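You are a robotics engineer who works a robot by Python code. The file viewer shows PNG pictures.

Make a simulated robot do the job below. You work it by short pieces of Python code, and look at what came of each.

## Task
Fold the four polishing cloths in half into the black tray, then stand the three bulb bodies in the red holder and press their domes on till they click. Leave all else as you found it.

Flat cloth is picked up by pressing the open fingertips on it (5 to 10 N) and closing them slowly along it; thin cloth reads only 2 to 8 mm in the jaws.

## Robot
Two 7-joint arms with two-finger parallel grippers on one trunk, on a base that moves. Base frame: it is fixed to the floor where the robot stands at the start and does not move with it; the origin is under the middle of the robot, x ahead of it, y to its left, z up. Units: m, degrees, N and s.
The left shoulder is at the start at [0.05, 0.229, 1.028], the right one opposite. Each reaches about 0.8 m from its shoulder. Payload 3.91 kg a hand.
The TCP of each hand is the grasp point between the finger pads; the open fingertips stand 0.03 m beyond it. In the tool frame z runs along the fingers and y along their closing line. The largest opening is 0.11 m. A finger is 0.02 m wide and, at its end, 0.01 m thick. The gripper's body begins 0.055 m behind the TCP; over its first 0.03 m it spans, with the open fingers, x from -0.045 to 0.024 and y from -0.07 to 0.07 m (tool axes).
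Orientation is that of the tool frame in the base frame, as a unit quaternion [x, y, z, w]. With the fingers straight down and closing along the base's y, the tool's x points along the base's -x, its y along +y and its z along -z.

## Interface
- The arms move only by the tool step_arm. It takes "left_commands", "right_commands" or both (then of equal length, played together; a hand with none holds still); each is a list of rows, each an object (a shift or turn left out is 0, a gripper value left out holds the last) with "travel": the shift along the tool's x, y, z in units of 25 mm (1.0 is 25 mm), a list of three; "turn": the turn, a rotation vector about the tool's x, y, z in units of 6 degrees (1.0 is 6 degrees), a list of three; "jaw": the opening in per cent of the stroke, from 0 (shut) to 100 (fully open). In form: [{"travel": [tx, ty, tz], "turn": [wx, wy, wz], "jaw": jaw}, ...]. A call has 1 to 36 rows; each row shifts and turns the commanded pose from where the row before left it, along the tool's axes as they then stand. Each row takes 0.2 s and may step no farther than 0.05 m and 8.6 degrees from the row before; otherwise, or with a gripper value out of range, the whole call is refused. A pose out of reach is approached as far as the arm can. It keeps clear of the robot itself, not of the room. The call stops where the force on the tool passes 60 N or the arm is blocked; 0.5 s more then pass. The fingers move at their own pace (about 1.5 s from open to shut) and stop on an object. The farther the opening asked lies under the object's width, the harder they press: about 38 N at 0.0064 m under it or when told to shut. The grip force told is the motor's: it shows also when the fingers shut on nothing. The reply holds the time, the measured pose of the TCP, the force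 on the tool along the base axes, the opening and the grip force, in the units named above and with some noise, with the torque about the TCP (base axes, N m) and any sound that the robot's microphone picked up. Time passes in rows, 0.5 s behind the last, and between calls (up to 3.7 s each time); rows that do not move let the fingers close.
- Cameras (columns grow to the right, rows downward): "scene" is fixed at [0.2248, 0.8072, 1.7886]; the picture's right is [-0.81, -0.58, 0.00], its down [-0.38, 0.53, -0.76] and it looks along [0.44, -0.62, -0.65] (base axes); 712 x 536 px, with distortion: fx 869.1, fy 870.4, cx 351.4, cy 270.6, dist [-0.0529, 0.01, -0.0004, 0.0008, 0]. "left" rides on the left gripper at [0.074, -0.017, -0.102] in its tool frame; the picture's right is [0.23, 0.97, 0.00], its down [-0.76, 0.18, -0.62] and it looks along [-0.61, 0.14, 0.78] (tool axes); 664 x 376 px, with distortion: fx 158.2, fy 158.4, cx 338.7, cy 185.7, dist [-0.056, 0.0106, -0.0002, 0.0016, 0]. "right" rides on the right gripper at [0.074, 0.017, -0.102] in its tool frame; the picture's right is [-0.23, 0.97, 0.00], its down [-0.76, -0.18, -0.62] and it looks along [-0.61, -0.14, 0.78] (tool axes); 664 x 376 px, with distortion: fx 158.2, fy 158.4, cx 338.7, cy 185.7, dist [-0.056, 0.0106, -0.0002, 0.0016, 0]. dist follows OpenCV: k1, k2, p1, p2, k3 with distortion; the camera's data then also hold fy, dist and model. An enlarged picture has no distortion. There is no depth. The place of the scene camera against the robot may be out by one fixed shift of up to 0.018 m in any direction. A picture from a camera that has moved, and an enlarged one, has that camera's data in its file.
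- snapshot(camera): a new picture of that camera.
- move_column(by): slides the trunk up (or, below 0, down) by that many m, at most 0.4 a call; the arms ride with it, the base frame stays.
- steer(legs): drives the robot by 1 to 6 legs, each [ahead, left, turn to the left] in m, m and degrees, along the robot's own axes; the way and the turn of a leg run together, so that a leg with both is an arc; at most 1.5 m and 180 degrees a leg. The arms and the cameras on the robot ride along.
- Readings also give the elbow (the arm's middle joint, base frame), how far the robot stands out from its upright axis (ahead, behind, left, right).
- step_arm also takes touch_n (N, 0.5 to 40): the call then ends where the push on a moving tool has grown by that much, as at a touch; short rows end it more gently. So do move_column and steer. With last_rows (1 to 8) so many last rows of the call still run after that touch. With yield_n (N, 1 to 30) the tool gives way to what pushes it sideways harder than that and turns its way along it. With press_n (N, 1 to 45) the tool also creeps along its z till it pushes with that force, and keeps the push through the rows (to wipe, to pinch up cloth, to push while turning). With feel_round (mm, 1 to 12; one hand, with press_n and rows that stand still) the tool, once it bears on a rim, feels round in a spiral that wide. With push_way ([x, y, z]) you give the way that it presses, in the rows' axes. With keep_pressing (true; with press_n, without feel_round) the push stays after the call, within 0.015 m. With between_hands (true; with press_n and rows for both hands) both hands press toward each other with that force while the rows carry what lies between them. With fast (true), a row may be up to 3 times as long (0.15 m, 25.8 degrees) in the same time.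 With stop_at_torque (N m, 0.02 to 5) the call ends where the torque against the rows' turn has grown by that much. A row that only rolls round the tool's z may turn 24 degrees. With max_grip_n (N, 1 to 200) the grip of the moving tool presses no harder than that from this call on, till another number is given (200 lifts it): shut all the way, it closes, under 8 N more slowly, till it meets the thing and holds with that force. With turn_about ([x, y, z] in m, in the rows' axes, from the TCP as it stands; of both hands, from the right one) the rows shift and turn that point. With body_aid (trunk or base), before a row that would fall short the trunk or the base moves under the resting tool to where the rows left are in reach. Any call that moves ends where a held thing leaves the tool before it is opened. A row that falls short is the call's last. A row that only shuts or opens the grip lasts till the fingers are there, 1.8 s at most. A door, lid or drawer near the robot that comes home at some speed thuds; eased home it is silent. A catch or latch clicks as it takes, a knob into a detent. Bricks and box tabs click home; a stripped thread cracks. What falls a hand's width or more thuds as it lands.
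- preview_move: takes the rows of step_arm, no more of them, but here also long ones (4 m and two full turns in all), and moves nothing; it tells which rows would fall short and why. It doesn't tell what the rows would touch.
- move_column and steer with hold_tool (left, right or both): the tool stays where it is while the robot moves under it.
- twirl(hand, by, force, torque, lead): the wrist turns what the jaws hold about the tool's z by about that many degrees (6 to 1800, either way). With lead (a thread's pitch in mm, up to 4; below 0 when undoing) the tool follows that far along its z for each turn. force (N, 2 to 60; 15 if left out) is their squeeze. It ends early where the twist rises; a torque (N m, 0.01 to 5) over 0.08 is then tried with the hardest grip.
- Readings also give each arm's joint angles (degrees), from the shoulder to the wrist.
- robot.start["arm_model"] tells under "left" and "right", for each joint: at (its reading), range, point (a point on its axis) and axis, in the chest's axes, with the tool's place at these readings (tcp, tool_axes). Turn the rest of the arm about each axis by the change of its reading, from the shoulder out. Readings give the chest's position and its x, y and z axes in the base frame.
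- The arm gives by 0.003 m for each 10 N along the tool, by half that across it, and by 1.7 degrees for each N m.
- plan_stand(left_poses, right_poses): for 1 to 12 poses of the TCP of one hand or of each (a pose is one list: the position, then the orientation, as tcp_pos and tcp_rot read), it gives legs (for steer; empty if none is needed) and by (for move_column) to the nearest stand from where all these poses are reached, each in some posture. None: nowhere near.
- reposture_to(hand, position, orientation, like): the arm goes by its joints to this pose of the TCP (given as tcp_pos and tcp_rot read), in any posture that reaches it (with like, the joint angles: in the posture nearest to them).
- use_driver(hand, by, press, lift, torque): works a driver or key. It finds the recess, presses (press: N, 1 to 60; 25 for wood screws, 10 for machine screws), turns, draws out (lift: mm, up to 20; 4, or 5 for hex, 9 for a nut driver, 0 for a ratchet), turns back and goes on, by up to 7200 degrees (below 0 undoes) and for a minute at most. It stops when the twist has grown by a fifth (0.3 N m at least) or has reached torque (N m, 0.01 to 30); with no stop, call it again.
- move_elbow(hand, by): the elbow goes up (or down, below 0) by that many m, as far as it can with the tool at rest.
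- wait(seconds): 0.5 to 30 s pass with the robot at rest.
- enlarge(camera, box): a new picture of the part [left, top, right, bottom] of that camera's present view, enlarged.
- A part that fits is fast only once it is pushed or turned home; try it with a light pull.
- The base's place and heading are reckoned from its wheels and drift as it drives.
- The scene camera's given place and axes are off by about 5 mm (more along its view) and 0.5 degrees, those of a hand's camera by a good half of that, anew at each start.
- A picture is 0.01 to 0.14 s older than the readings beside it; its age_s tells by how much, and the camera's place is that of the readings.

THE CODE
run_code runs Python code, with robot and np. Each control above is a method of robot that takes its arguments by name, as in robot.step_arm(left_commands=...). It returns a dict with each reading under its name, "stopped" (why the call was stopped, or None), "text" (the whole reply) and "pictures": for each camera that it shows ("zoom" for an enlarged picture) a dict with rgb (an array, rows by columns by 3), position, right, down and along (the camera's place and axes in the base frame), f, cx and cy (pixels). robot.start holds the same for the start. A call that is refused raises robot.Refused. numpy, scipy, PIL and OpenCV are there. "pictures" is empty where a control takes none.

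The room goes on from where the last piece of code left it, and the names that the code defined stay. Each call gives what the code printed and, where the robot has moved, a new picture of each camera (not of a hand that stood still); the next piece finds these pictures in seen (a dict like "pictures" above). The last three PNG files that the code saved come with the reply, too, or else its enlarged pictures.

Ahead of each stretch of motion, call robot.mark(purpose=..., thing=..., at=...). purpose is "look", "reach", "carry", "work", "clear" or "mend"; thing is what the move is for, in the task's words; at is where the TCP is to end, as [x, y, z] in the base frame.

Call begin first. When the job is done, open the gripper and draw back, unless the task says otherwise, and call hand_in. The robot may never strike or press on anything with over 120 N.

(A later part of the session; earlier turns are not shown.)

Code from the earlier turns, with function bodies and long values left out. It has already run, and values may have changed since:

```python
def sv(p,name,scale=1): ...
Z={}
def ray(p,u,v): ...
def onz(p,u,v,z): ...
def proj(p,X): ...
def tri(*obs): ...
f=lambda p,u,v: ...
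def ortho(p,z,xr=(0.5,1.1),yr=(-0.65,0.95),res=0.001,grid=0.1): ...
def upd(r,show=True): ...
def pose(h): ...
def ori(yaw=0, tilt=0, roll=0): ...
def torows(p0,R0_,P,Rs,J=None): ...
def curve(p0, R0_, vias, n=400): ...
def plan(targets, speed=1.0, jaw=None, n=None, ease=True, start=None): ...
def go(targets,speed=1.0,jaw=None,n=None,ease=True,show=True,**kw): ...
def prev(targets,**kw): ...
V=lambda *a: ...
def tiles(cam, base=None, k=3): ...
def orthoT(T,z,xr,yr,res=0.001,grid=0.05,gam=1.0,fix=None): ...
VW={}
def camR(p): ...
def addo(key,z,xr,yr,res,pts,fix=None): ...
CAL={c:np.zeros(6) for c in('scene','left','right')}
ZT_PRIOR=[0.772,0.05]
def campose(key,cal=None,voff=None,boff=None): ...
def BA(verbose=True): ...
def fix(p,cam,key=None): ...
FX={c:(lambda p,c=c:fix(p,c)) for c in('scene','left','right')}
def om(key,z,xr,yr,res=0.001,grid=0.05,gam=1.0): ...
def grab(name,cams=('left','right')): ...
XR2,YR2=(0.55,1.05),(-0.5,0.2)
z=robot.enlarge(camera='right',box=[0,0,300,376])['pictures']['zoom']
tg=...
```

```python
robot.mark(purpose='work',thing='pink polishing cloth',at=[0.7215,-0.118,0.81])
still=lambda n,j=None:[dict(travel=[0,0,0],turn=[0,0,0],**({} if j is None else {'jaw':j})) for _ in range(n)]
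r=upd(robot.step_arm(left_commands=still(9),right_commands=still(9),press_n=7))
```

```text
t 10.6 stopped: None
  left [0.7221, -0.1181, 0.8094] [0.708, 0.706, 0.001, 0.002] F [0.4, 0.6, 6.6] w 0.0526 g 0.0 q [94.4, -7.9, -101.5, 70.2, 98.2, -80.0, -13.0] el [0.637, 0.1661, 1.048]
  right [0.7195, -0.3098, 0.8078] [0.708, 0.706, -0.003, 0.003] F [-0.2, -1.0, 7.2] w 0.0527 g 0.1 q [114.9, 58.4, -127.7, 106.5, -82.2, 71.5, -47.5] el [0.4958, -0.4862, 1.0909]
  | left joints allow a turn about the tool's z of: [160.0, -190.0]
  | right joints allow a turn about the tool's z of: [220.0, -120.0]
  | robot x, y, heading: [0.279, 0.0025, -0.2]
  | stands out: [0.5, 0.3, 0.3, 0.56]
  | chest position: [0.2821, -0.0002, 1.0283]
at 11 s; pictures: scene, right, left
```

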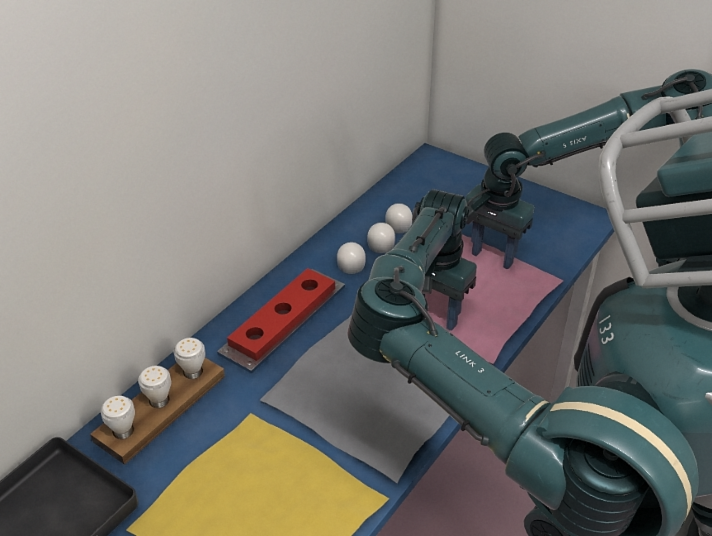

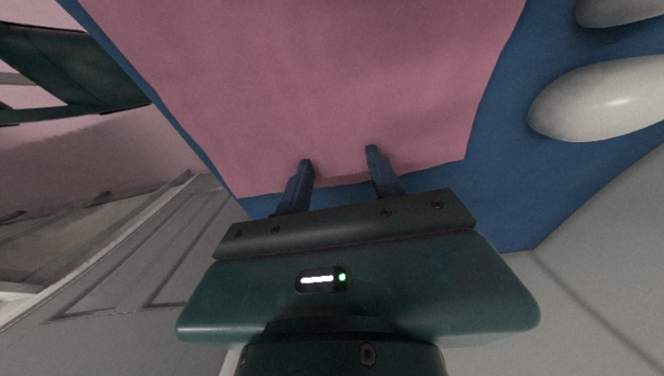

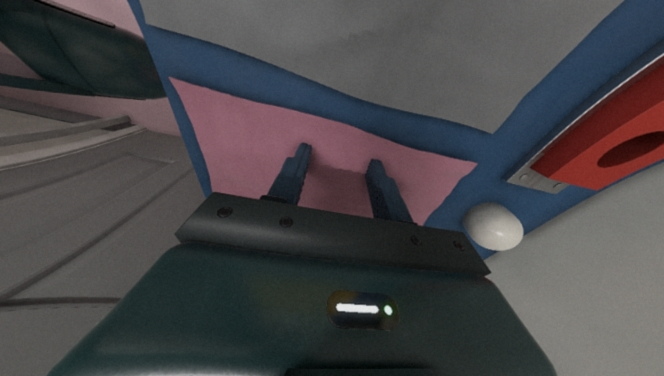

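```python
grab('s3')
def closing(j0=48,step=5):
    js=list(np.arange(j0-step,4,-step))+[0,0]
    return [dict(travel=[0,0,0],turn=[0,0,0],jaw=float(j)) for j in js]
r=upd(robot.step_arm(left_commands=closing(),right_commands=closing(),press_n=7))
def zoomhand(h,box=(220,90,460,230),name=None,gam=0.8,sc=1.3):
    z=robot.enlarge(camera=h,box=list(box))['pictures']['zoom']
    im=(255*(z['rgb']/255.)**gam).astype(np.uint8)
    if name: sv(im,name,sc)
    return im
sv(np.vstack([zoomhand('left',(150,40,510,230)),zoomhand('right',(150,40,510,230))]),'a.png',1.3)
z=robot.enlarge(camera='scene',box=[350,200,580,380])['pictures']['zoom'];sv(z,'b.png',1.3)
```

```text
t 19.2 stopped: None
  left [0.7218, -0.1183, 0.8094] [0.708, 0.706, 0.0, 0.001] F [-0.9, -0.1, 7.4] w 0.0023 g 21.0 q [94.2, -7.9, -101.3, 70.1, 98.0, -80.2, -13.1] el [0.6369, 0.1661, 1.047]
  right [0.7184, -0.3094, 0.8077] [0.708, 0.706, -0.002, 0.002] F [-3.6, -0.6, 6.7] w 0.0023 g 20.0 q [114.7, 58.6, -127.4, 106.7, -82.3, 71.7, -47.2] el [0.4958, -0.4862, 1.0909]
  | left joints allow a turn about the tool's z of: [160.0, -190.0]
  | right joints allow a turn about the tool's z of: [220.0, -120.0]
  | robot x, y, heading: [0.279, 0.0025, -0.2]
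  | stands out: [0.5, 0.3, 0.3, 0.56]
  | chest position: [0.2818, -0.0002, 1.0284]
at 19 s; pictures: scene, right, left, a.png, b.png
```

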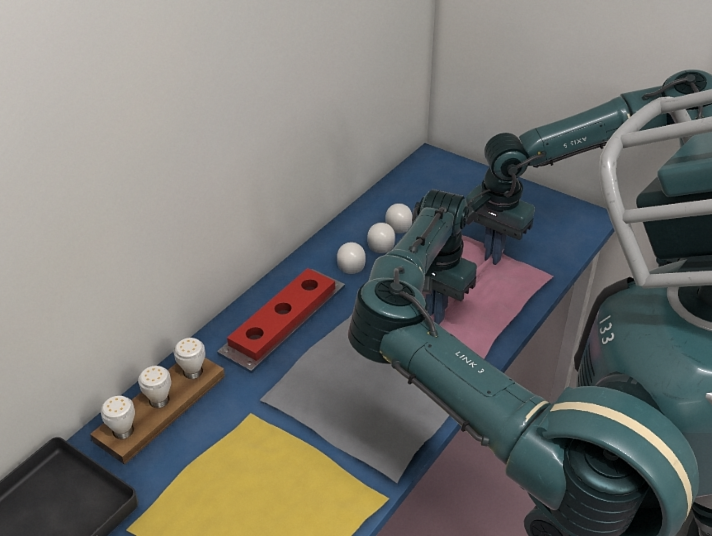

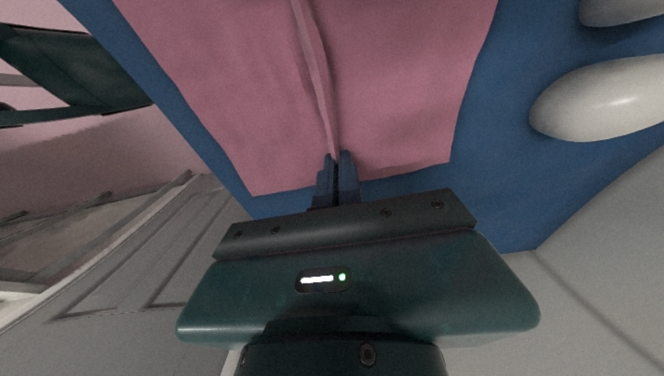

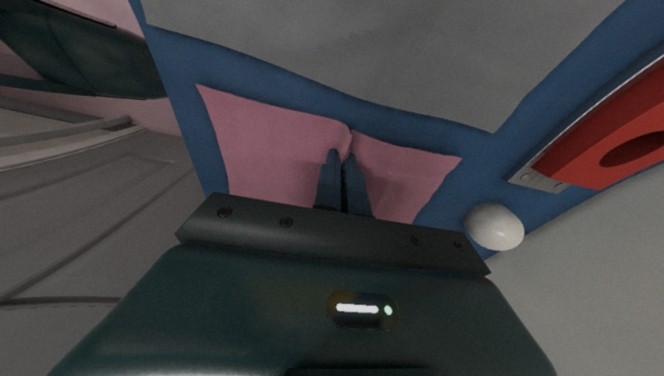

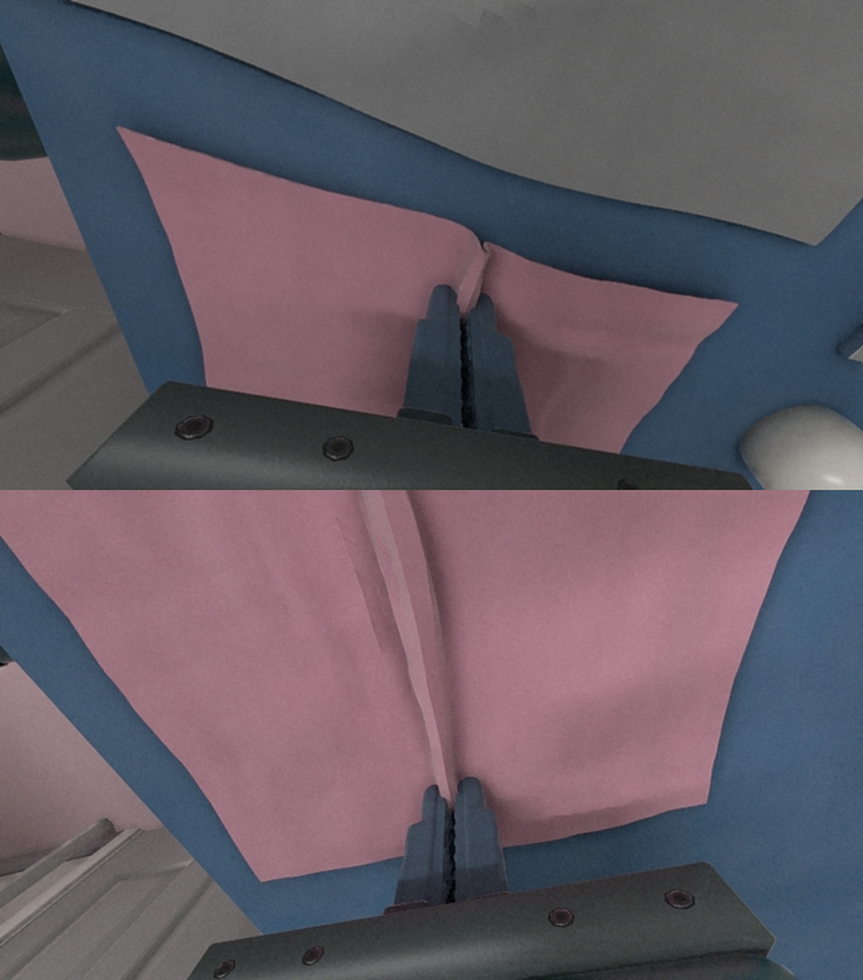

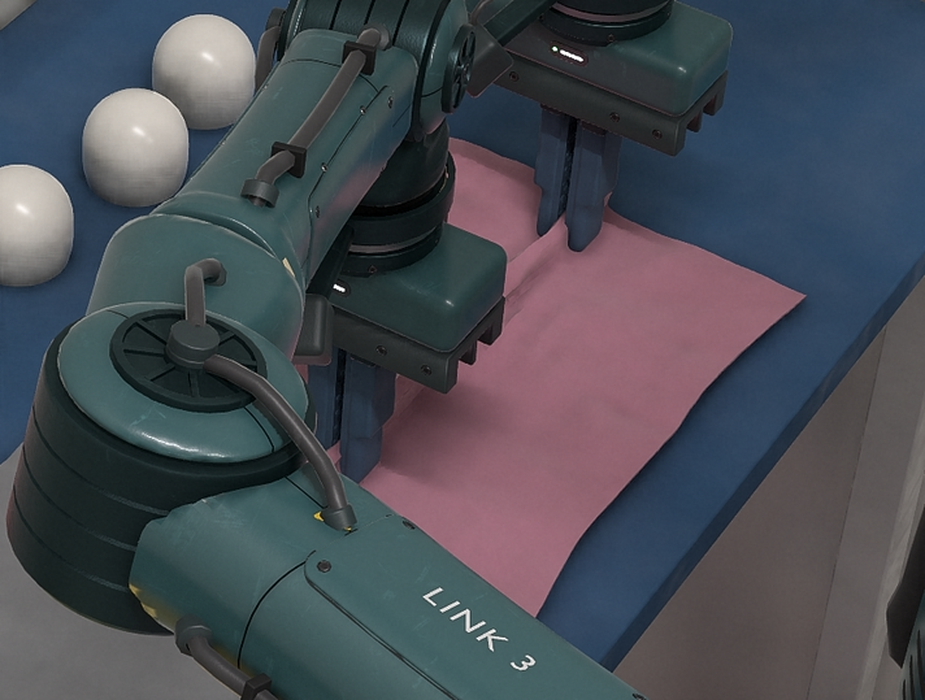

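```python
robot.mark(purpose='carry',thing='pink polishing cloth',at=[0.7215,-0.06,0.97])
def pair(x,y,z,tilt=0,sp=0.192,dx=0.0):
    return (V(x+dx/2,y+sp/2,z),ori(-90,tilt)),(V(x-dx/2,y-sp/2,z),ori(-90,tilt))
def both(*ps): return {'left':[p[0] for p in ps],'right':[p[1] for p in ps]}
r=go(both(pair(0.7205,-0.2138,0.86,dx=0.002),pair(0.7205,-0.2138,0.925,dx=0.002),pair(0.7205,-0.17,0.97)),speed=0.5)
sv(np.vstack([zoomhand('left',(150,0,510,200)),zoomhand('right',(150,0,510,200))]),'a.png',1.3)
z=robot.enlarge(camera='scene',box=[350,170,580,380])['pictures']['zoom'];sv(z,'b.png',1.3)
```

```text
t 22.1 stopped: None
  left [0.7209, -0.074, 0.967] [0.708, 0.706, -0.001, -0.001] F [0.0, -1.4, -0.3] w 0.0023 g 20.6 q [108.0, 0.5, -89.5, 75.0, 107.4, -95.2, -14.6] el [0.628, 0.2101, 1.1242]
  right [0.7221, -0.2667, 0.9668] [0.706, 0.708, 0.001, -0.001] F [-0.2, 1.4, 0.1] w 0.0023 g 20.3 q [126.2, 53.2, -113.5, 102.7, -68.1, 91.7, -44.8] el [0.4982, -0.4668, 1.1399]
  | left joints allow a turn about the tool's z of: [160.0, -210.0]
  | right joints allow a turn about the tool's z of: [220.0, -130.0]
  | robot x, y, heading: [0.279, 0.0025, -0.2]
  | stands out: [0.5, 0.3, 0.3, 0.54]
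  | chest position: [0.2827, -0.0007, 1.0273]
at 23 s; pictures: scene, right, left, a.png, b.png
```

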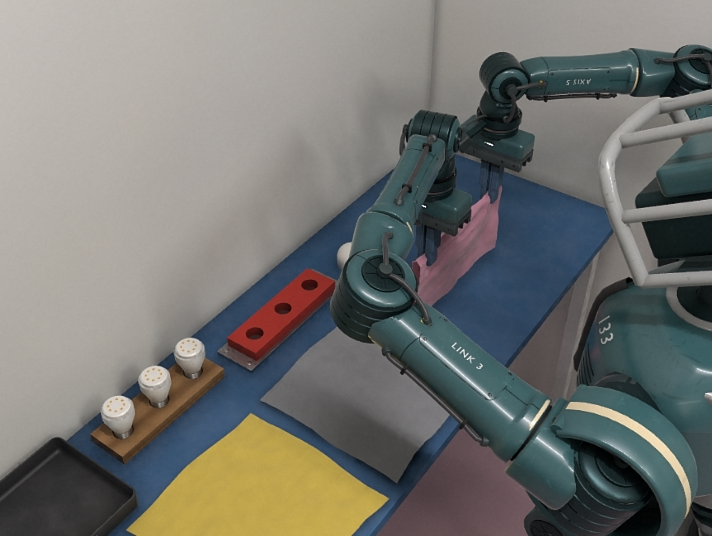

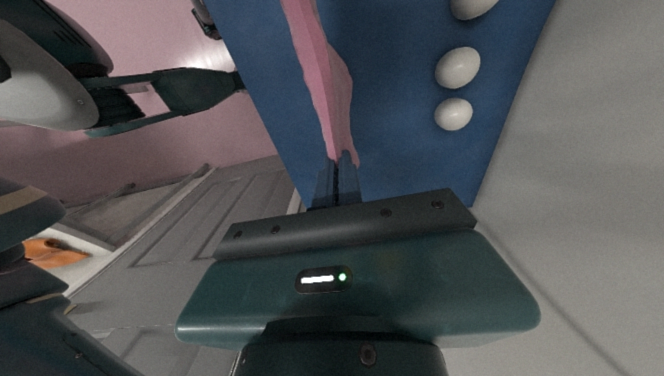

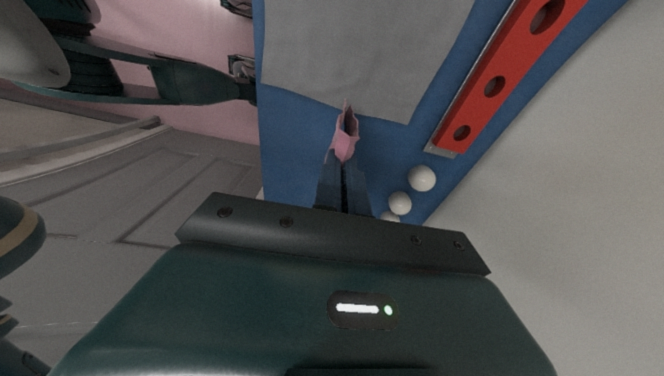

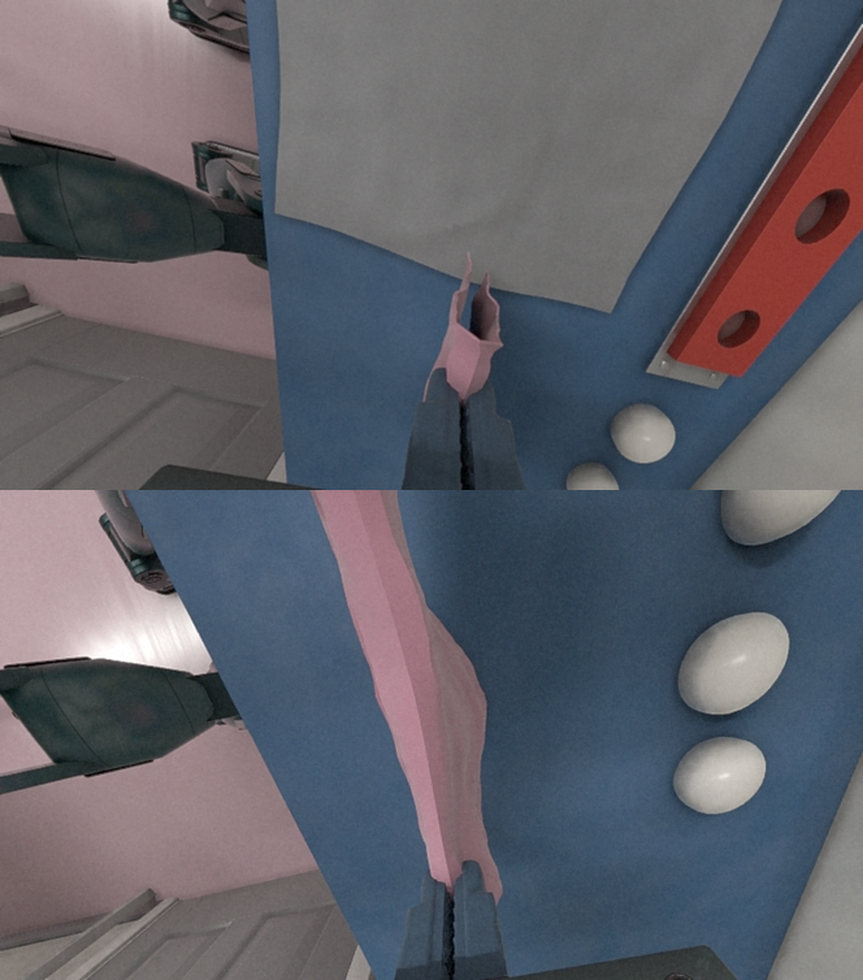

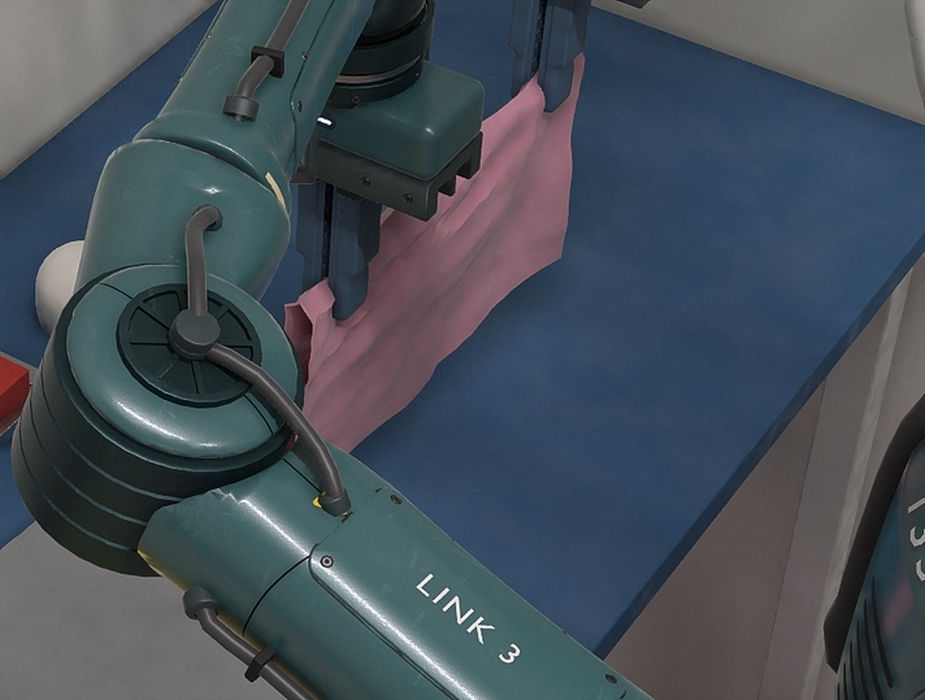

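```python
def onx(p,u,v,x):
    o,d=ray(p,u,v); return o+d*(x-o[0])/d[0]
zs=fix(z,'scene')
for uv in[(562,260),(583,55),(437,365)]: print(onx(zs,uv[0]/1.3,uv[1]/1.3,0.716))
robot.mark(purpose='carry',thing='pink polishing cloth',at=[0.97,0.674,0.93])
r=upd(robot.steer(legs=[[0.02,0.48,0]]))
STAND=2
```

```text
[ 0.716  -0.3015  0.8134]
[ 0.716  -0.2944  0.9488]
[ 0.716  -0.1674  0.8352]
t 27.2 stopped: None
  left [0.7414, 0.396, 0.9666] [0.708, 0.706, -0.001, -0.001] F [-0.1, -1.1, 0.0] w 0.0023 g 20.8 q [108.0, 0.4, -89.5, 75.0, 107.4, -95.2, -14.6] el [0.6488, 0.68, 1.1229]
  right [0.7413, 0.2031, 0.9667] [0.707, 0.707, 0.001, -0.001] F [-0.3, 1.7, -0.1] w 0.0023 g 20.2 q [126.3, 53.3, -113.4, 102.8, -68.1, 91.7, -44.8] el [0.517, 0.003, 1.1389]
  | robot x, y, heading: [0.305, 0.4689, -0.3]
  | stands out: [0.5, 0.3, 0.3, 0.54]
  | chest position: [0.3032, 0.4703, 1.0275]
at 27 s; pictures: scene, right, left
```

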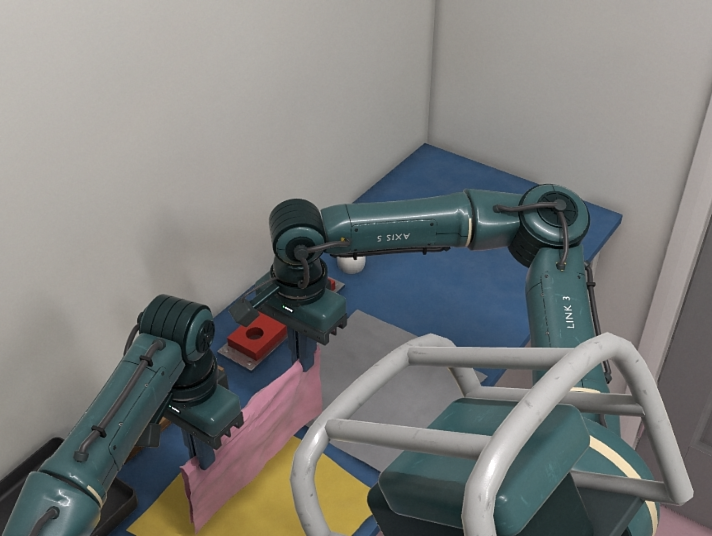

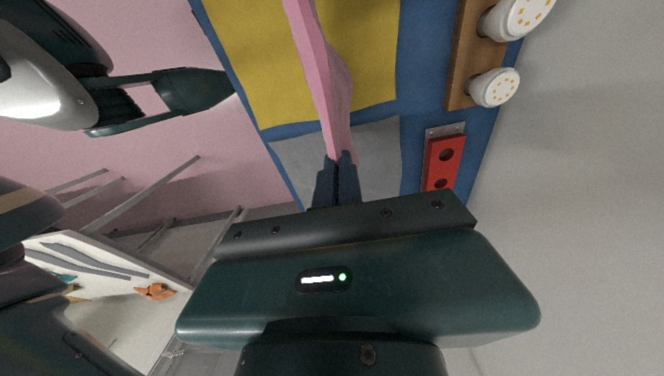

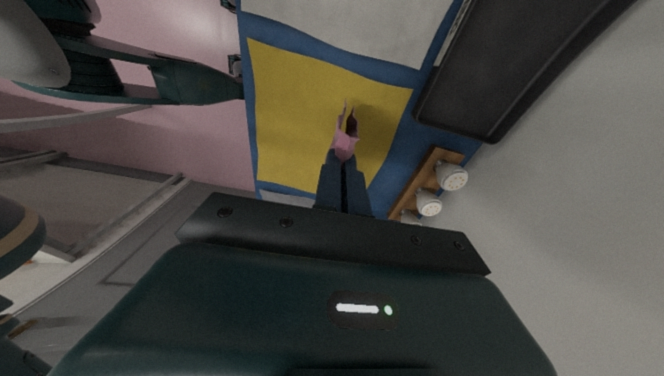

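```python
grab('s4')
XR4,YR4=(0.55,1.1),(-0.1,0.8)
sv(om(('s4','left'),0.78,XR4,YR4,res=0.0007,gam=0.6),'a.png');sv(om(('s4','right'),0.78,XR4,YR4,res=0.0007,gam=0.7),'b.png')
z=robot.enlarge(camera='scene',box=[130,330,350,535])['pictures']['zoom'];sv(z,'c.png',1.3)
```

```text
at 28 s; pictures: a.png, b.png, c.png
```

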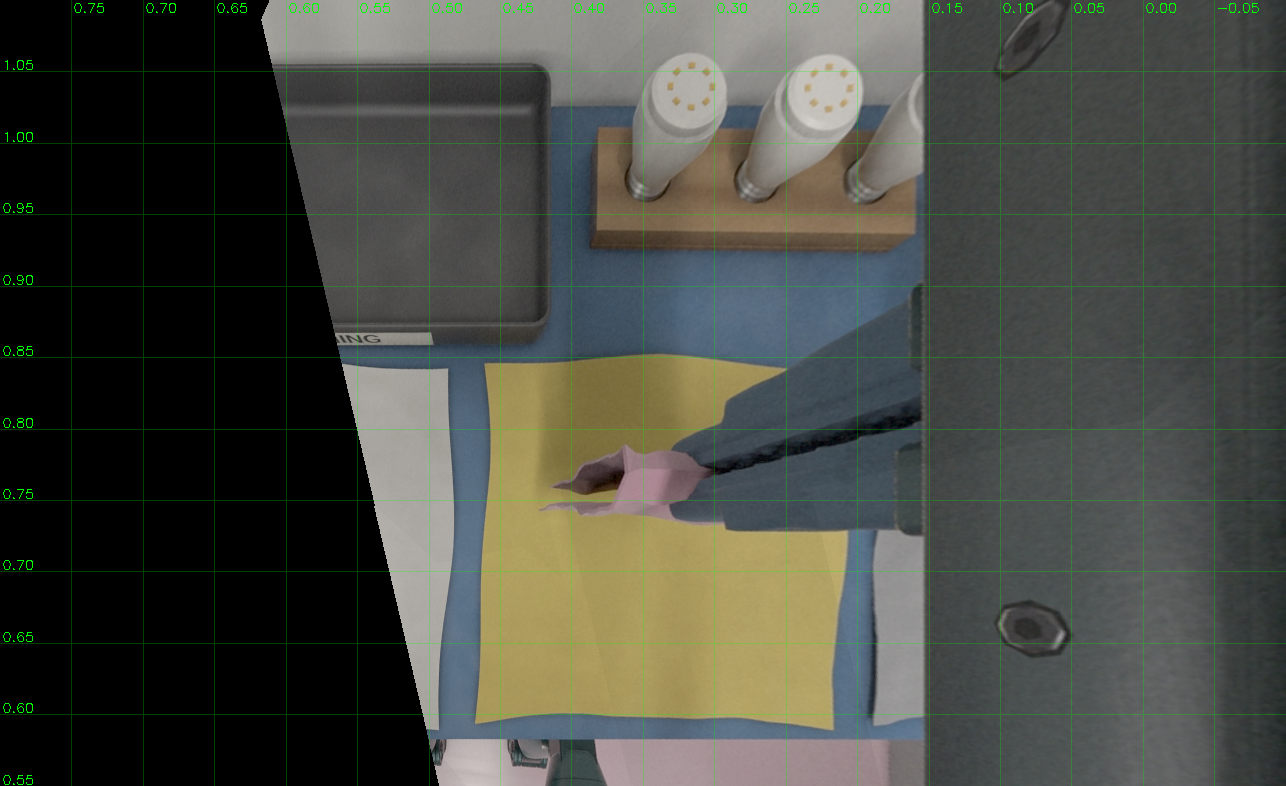

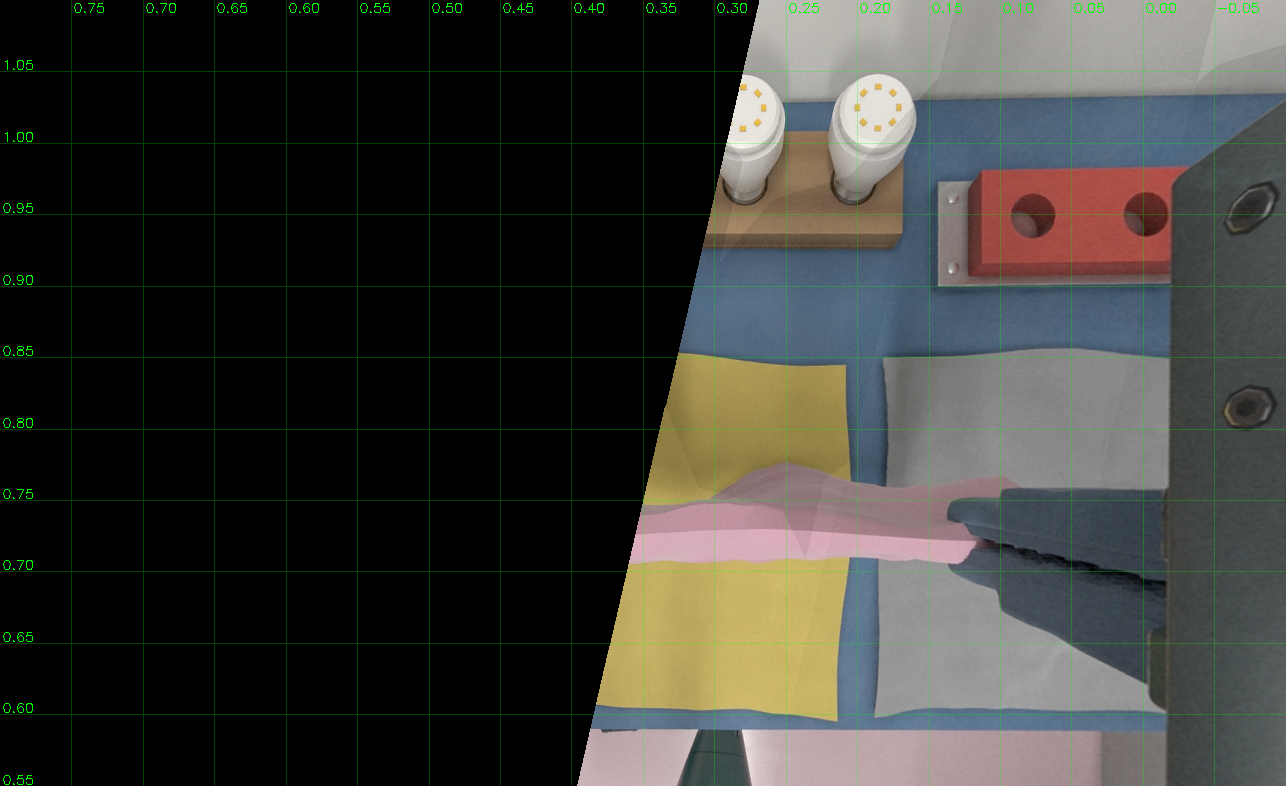

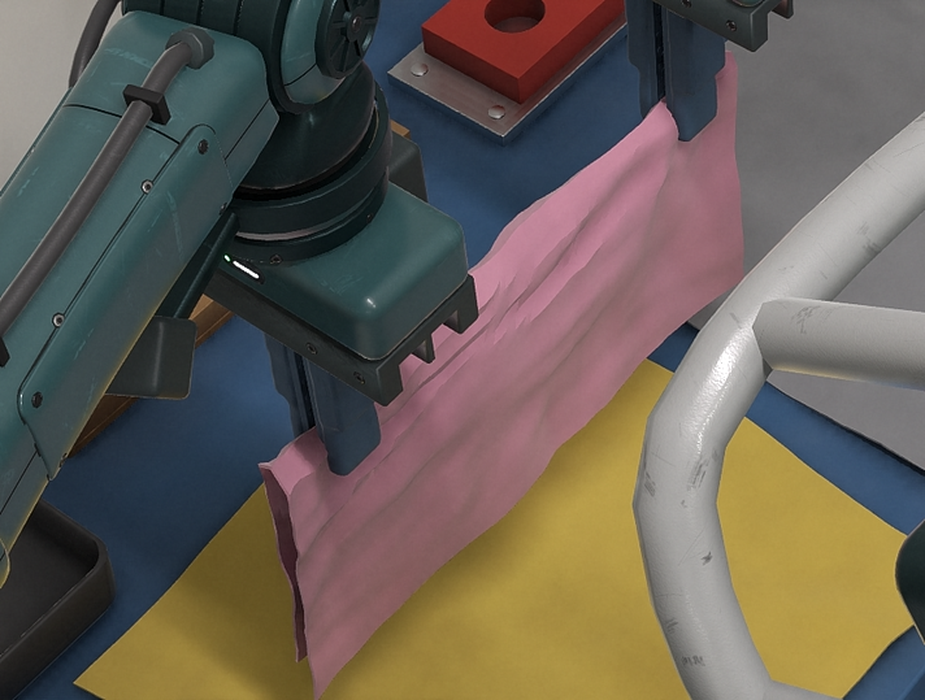

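```python
def oray(key,z,xr,yr,res,c,r):
    p=FX[key[1]](VW[key]['full']);X=V(xr[1]-r*res,yr[1]-c*res,z);d=X-p['position'];return p['position'],d/np.linalg.norm(d)
def trir(*rs):
    A=np.zeros((3,3));b=np.zeros(3)
    for o,d in rs: M=np.eye(3)-np.outer(d,d);A+=M;b+=M@o
    X=np.linalg.solve(A,b);return X,[round(float(np.linalg.norm(np.cross(X-o,d))),4) for o,d in rs]
zs=fix(z,'scene')
print('near corner',trir(oray(('s4','left'),0.78,XR4,YR4,0.0007,539,510),ray(zs,317/1.3,700/1.3)))
print('far corner',trir(oray(('s4','left'),0.78,XR4,YR4,0.0007,552,487),ray(zs,298/1.3,661/1.3)))
for uv in[(317,700),(400,608),(560,447),(680,325)]: print(onx(zs,uv[0]/1.3,uv[1]/1.3,0.738))
print('fingertip scene', onx(zs,342/1.3,474/1.3,0.7414-0.008),onx(zs,685/1.3,141/1.3,0.7413-0.008))
addo(('s4','left'),0.78,XR4,YR4,0.0007,dict(cwFR=(448,369),cwNR=(438,730),cyFL=(484,363),cyNL=(474,723),cyNR=(833,730),cgNL=(873,726)),fix=FX['left'])
addo(('s4','right'),0.78,XR4,YR4,0.0007,dict(cyFR=(846,365),cyNR=(837,721),cgFL=(883,357),cgNL=(875,717)),fix=FX['right'])
OLD={k:v.copy() for k,v in CAL.items()}
ZT_PRIOR[:]=[0.7775,0.0015]
BA()
```

```text
near corner (array([0.7407, 0.4307, 0.8257]), [0.001, 0.001])
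far corner (array([0.7536, 0.4249, 0.8327]), [0.0016, 0.0016])
[0.738  0.4338 0.8314]
[0.738  0.3885 0.8344]
[0.738  0.2954 0.8313]
[0.738  0.2187 0.8295]
fingertip scene [0.7334 0.4072 0.94  ] [0.7333 0.2143 0.9385]
cost 21.6 zt 0.7772 +- 0.0014
scene [-0.0319 -0.0033  0.3311] [-0.0066  0.011   0.0025]
left [-0.0432  0.0947 -0.2997] [ 0.0004 -0.0003  0.0036]
right [0.1141 0.5311 0.4966] [-0.002   0.0009 -0.0081]
worst [(('s1', 'right'), 'cpFL', np.float64(1.2)), (('s0', 'scene'), 'cpFL', np.float64(1.1)), (('s0', 'right'), 'cpNL', np.float64(0.9)), (('s1', 'right'), 'tNR', np.float64(0.7))]
('s0', 'left') [-0.0383  0.0207 -0.0062] [-0.0005 -0.0005  0.0001]
('s0', 'right') [ 0.0893 -0.0321  0.0556] [0.0003 0.0002 0.0002]
('s1', 'left') [-0.0359 -0.0594 -0.0127] [ 0.0002 -0.0002  0.0001]
('s1', 'right') [ 0.1098 -0.0209 -0.0132] [-0.0002  0.      0.001 ]
('s2', 'left') [-0.001  -0.0014  0.0574] [ 0.0004 -0.0003 -0.0007]
('s2', 'right') [ 0.0082  0.0113 -0.0231] [-0.0004  0.0005  0.0004]
('s4', 'left') [ 0.0232 -0.0513  0.0307] [ 0.0007 -0.0008 -0.0008]
('s4', 'right') [ 0.0392  0.0325 -0.0313] [-0.0006  0.0009  0.0005]
{1: array([ 0.0016, -0.0006, -0.0016]), 2: array([ 0.002 ,  0.0033, -0.0013])}
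cgFL [0.8501 0.1873 0.7806]
cgFR [ 0.8454 -0.0633  0.7799]
cgNL [0.5969 0.1945 0.7817]
cgNR [ 0.5924 -0.0556  0.7798]
cpFL [ 0.8514 -0.09    0.7816]
cpFR [ 0.8451 -0.3397  0.7799]
cpNL [ 0.5963 -0.0816  0.7815]
cpNR [ 0.5914 -0.3315  0.7801]
cwFL [0.8497 0.7398 0.7801]
cwFR [0.8453 0.4886 0.78  ]
cwNL [0.5976 0.7484 0.7806]
cwNR [0.593  0.4959 0.7801]
cyFL [0.8495 0.4633 0.7795]
cyFR [0.8448 0.2131 0.7793]
cyNL [0.5974 0.4706 0.7798]
cyNR [0.5927 0.2201 0.7798]
fL [ 0.6085  0.7377 -0.    ]
fR [ 0.6066 -0.544  -0.    ]
tFR [ 1.03   -0.5782  0.7772]
tNL [0.5835 0.7807 0.7772]
tNR [ 0.5821 -0.5791  0.7772]
at 28 s; pictures: none, as the robot has not moved
```

```python
def tp(x,y,z,tilt,sp=0.190,dx=0.0):
    t=np.radians(tilt);return pair(x-0.03*np.sin(t),y,z+0.03*np.cos(t),tilt,sp,dx)
YC=0.573
tg=both(tp(0.79,0.50,0.945,12),tp(0.91,YC,0.937,30),tp(0.997,YC,0.903,37))
prev(tg,speed=0.6)
robot.mark(purpose='carry',thing='pink polishing cloth',at=tg['left'][-1][0].tolist())
r=go(tg,speed=0.6)
sv(np.vstack([zoomhand('left',(150,0,510,200),gam=0.6),zoomhand('right',(150,0,510,200),gam=0.6)]),'a.png',1.3)
z=robot.enlarge(camera='scene',box=[0,380,200,535])['pictures']['zoom'];sv(z,'b.png',1.3)
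```

```text
20 rows: every row is in reach
t 32.1 stopped: None
  left [0.9789, 0.6668, 0.9268] [0.672, 0.67, 0.223, 0.223] F [-0.3, 0.3, -0.3] w 0.0023 g 20.6 q [99.2, 32.4, -96.1, 73.0, 72.1, -64.0, -43.9] el [0.6239, 0.8469, 1.07]
  right [0.9786, 0.4772, 0.9274] [0.67, 0.671, 0.224, 0.224] F [0.0, 0.3, -0.1] w 0.0023 g 20.6 q [107.1, -2.1, -114.9, 51.6, -91.6, 59.1, -31.8] el [0.65, 0.269, 1.1119]
  | left joints allow a turn about the tool's z of: [130.0, -220.0]
  | right joints allow a turn about the tool's z of: [200.0, -140.0]
  | robot x, y, heading: [0.305, 0.4688, -0.3]
  | stands out: [0.7, 0.3, 0.45, 0.3]
  | chest position: [0.3032, 0.4702, 1.0285]
at 33 s; pictures: scene, right, left, a.png, b.png
```

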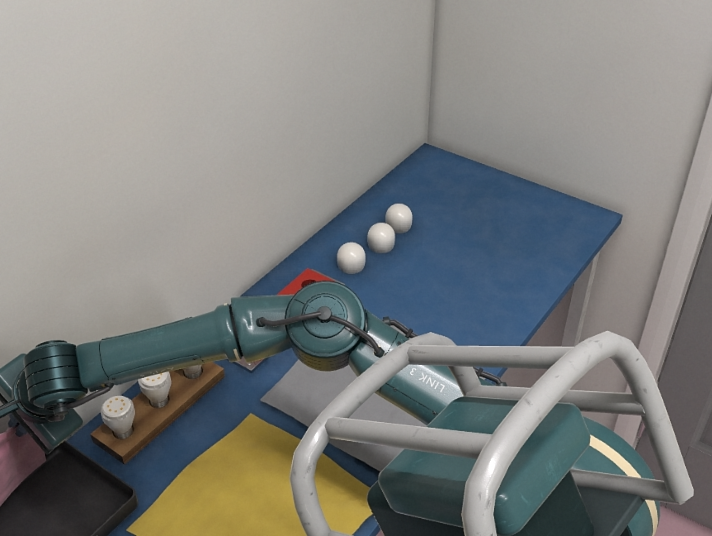

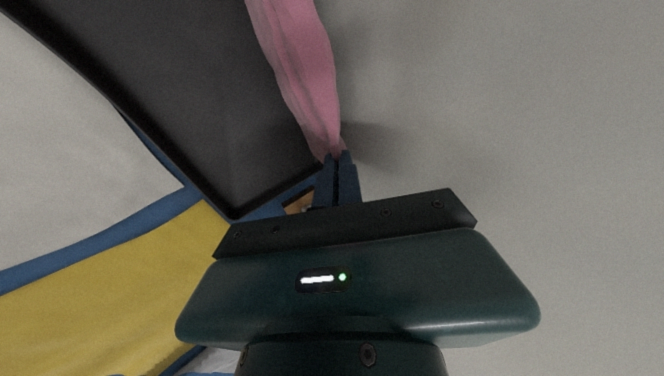

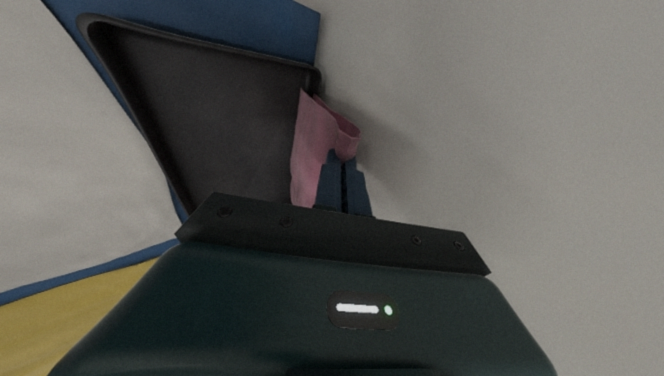

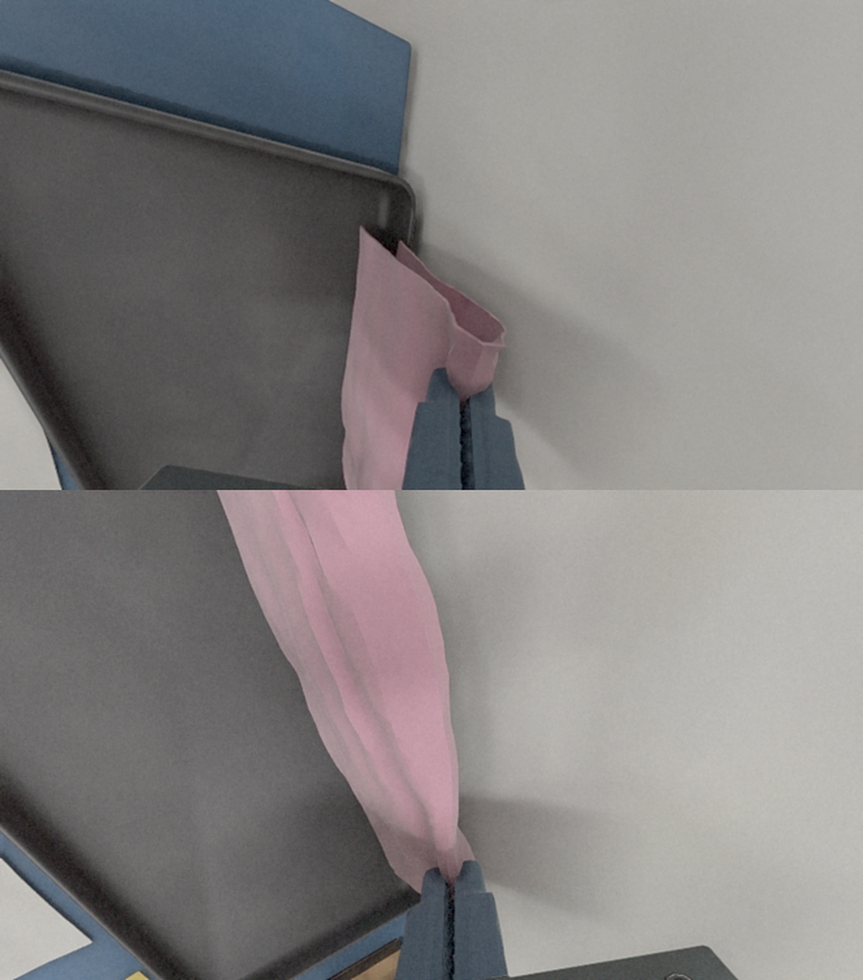

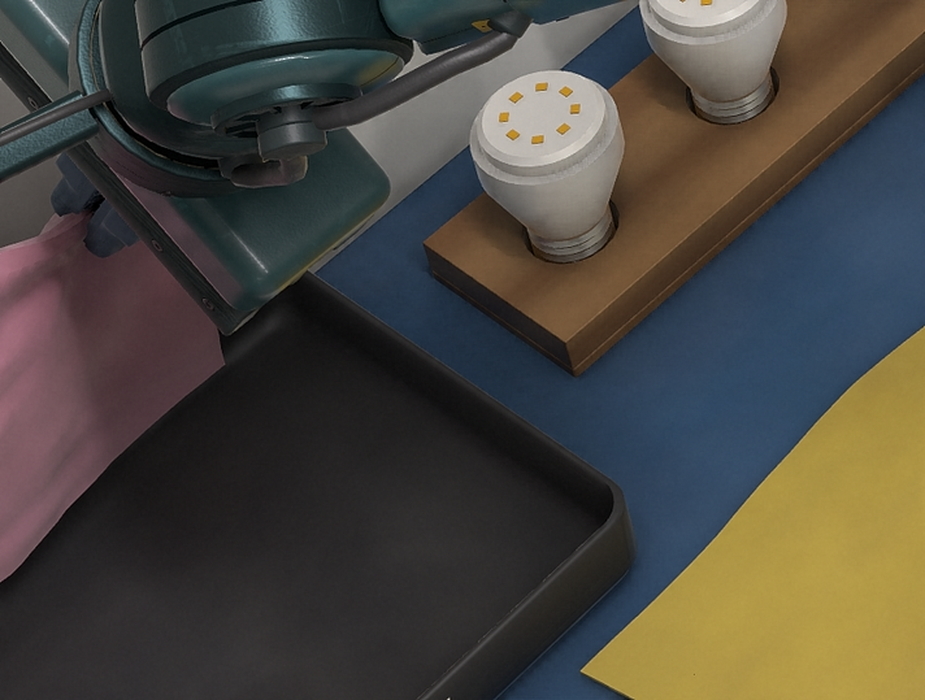

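```python
def ony(p,u,v,y):
    o,d=ray(p,u,v); return o+d*(y-o[1])/d[1]
zl=fix(robot.enlarge(camera='left',box=[150,0,510,200])['pictures']['zoom'],'left')
for y in(0.698,0.702):
  for uv in[(360,227),(400,241)]: print(ony(zl,uv[0]/1.3,uv[1]/1.3,y))
print('rim far-left',onz(zl,412/1.3,190/1.3,0.805),'rim far',onz(zl,414/1.3,240/1.3,0.805))
grab('s5')
sv(om(('s5','left'),0.805,(0.8,1.08),(0.38,0.8),res=0.0005,gam=0.6),'a.png');sv(om(('s5','right'),0.805,(0.8,1.08),(0.38,0.8),res=0.0005,gam=0.6),'b.png')
```

```text
[1.0161 0.698  0.767 ]
[1.0304 0.698  0.7904]
[1.0053 0.702  0.7898]
[1.0182 0.702  0.8109]
rim far-left [1.025  0.7245 0.805 ] rim far [1.0304 0.7023 0.805 ]
at 34 s; pictures: a.png, b.png
```

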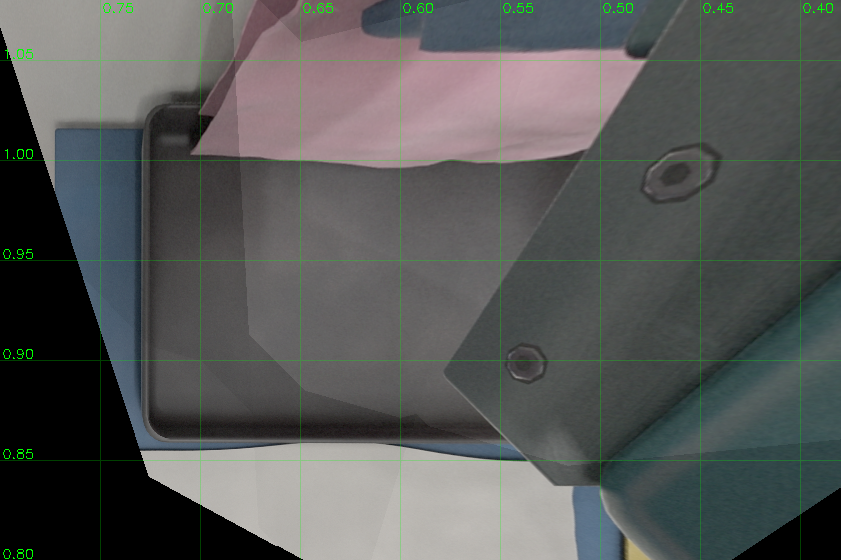

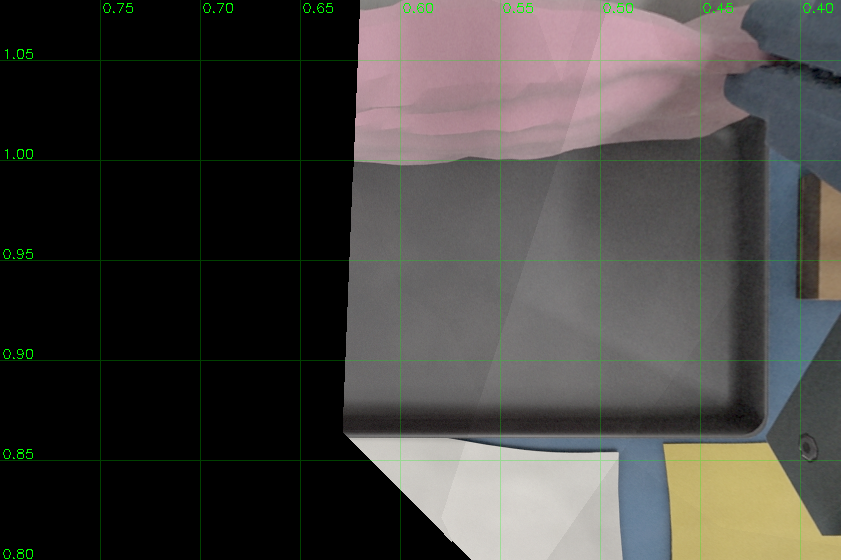

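```python
YC=0.570
tg=both(tp(0.989,YC+0.001,0.890,37),tp(0.971,YC,0.878,37),tp(0.944,YC,0.852,36),tp(0.918,YC,0.822,34),tp(0.900,YC,0.802,32))
robot.mark(purpose='work',thing='pink polishing cloth',at=tg['left'][-1][0].tolist())
r=go(tg,speed=0.33)
sv(np.vstack([zoomhand('left',(150,0,560,230),gam=0.6),zoomhand('right',(150,0,560,230),gam=0.6)]),'a.png',1.3)
z=robot.enlarge(camera='scene',box=[0,380,200,535])['pictures']['zoom'];sv(z,'b.png',1.3)
```

```text
t 36.6 stopped: None
  left [0.8851, 0.6651, 0.8265] [0.678, 0.68, 0.197, 0.197] F [-0.1, 0.0, 0.1] w 0.0023 g 20.5 q [93.1, 42.9, -101.6, 97.5, 61.7, -63.4, -25.9] el [0.596, 0.8941, 1.037]
  right [0.8845, 0.4756, 0.8271] [0.681, 0.678, 0.196, 0.195] F [-0.1, 0.4, -0.1] w 0.0023 g 20.4 q [107.5, 3.9, -122.6, 80.2, -100.9, 55.0, -6.0] el [0.6521, 0.235, 1.1119]
  | left joints allow a turn about the tool's z of: [150.0, -270.0]
  | right joints allow a turn about the tool's z of: [210.0, -160.0]
  | robot x, y, heading: [0.305, 0.4688, -0.3]
  | stands out: [0.61, 0.3, 0.5, 0.3]
  | chest position: [0.3034, 0.4702, 1.0284]
at 37 s; pictures: scene, right, left, a.png, b.png
```

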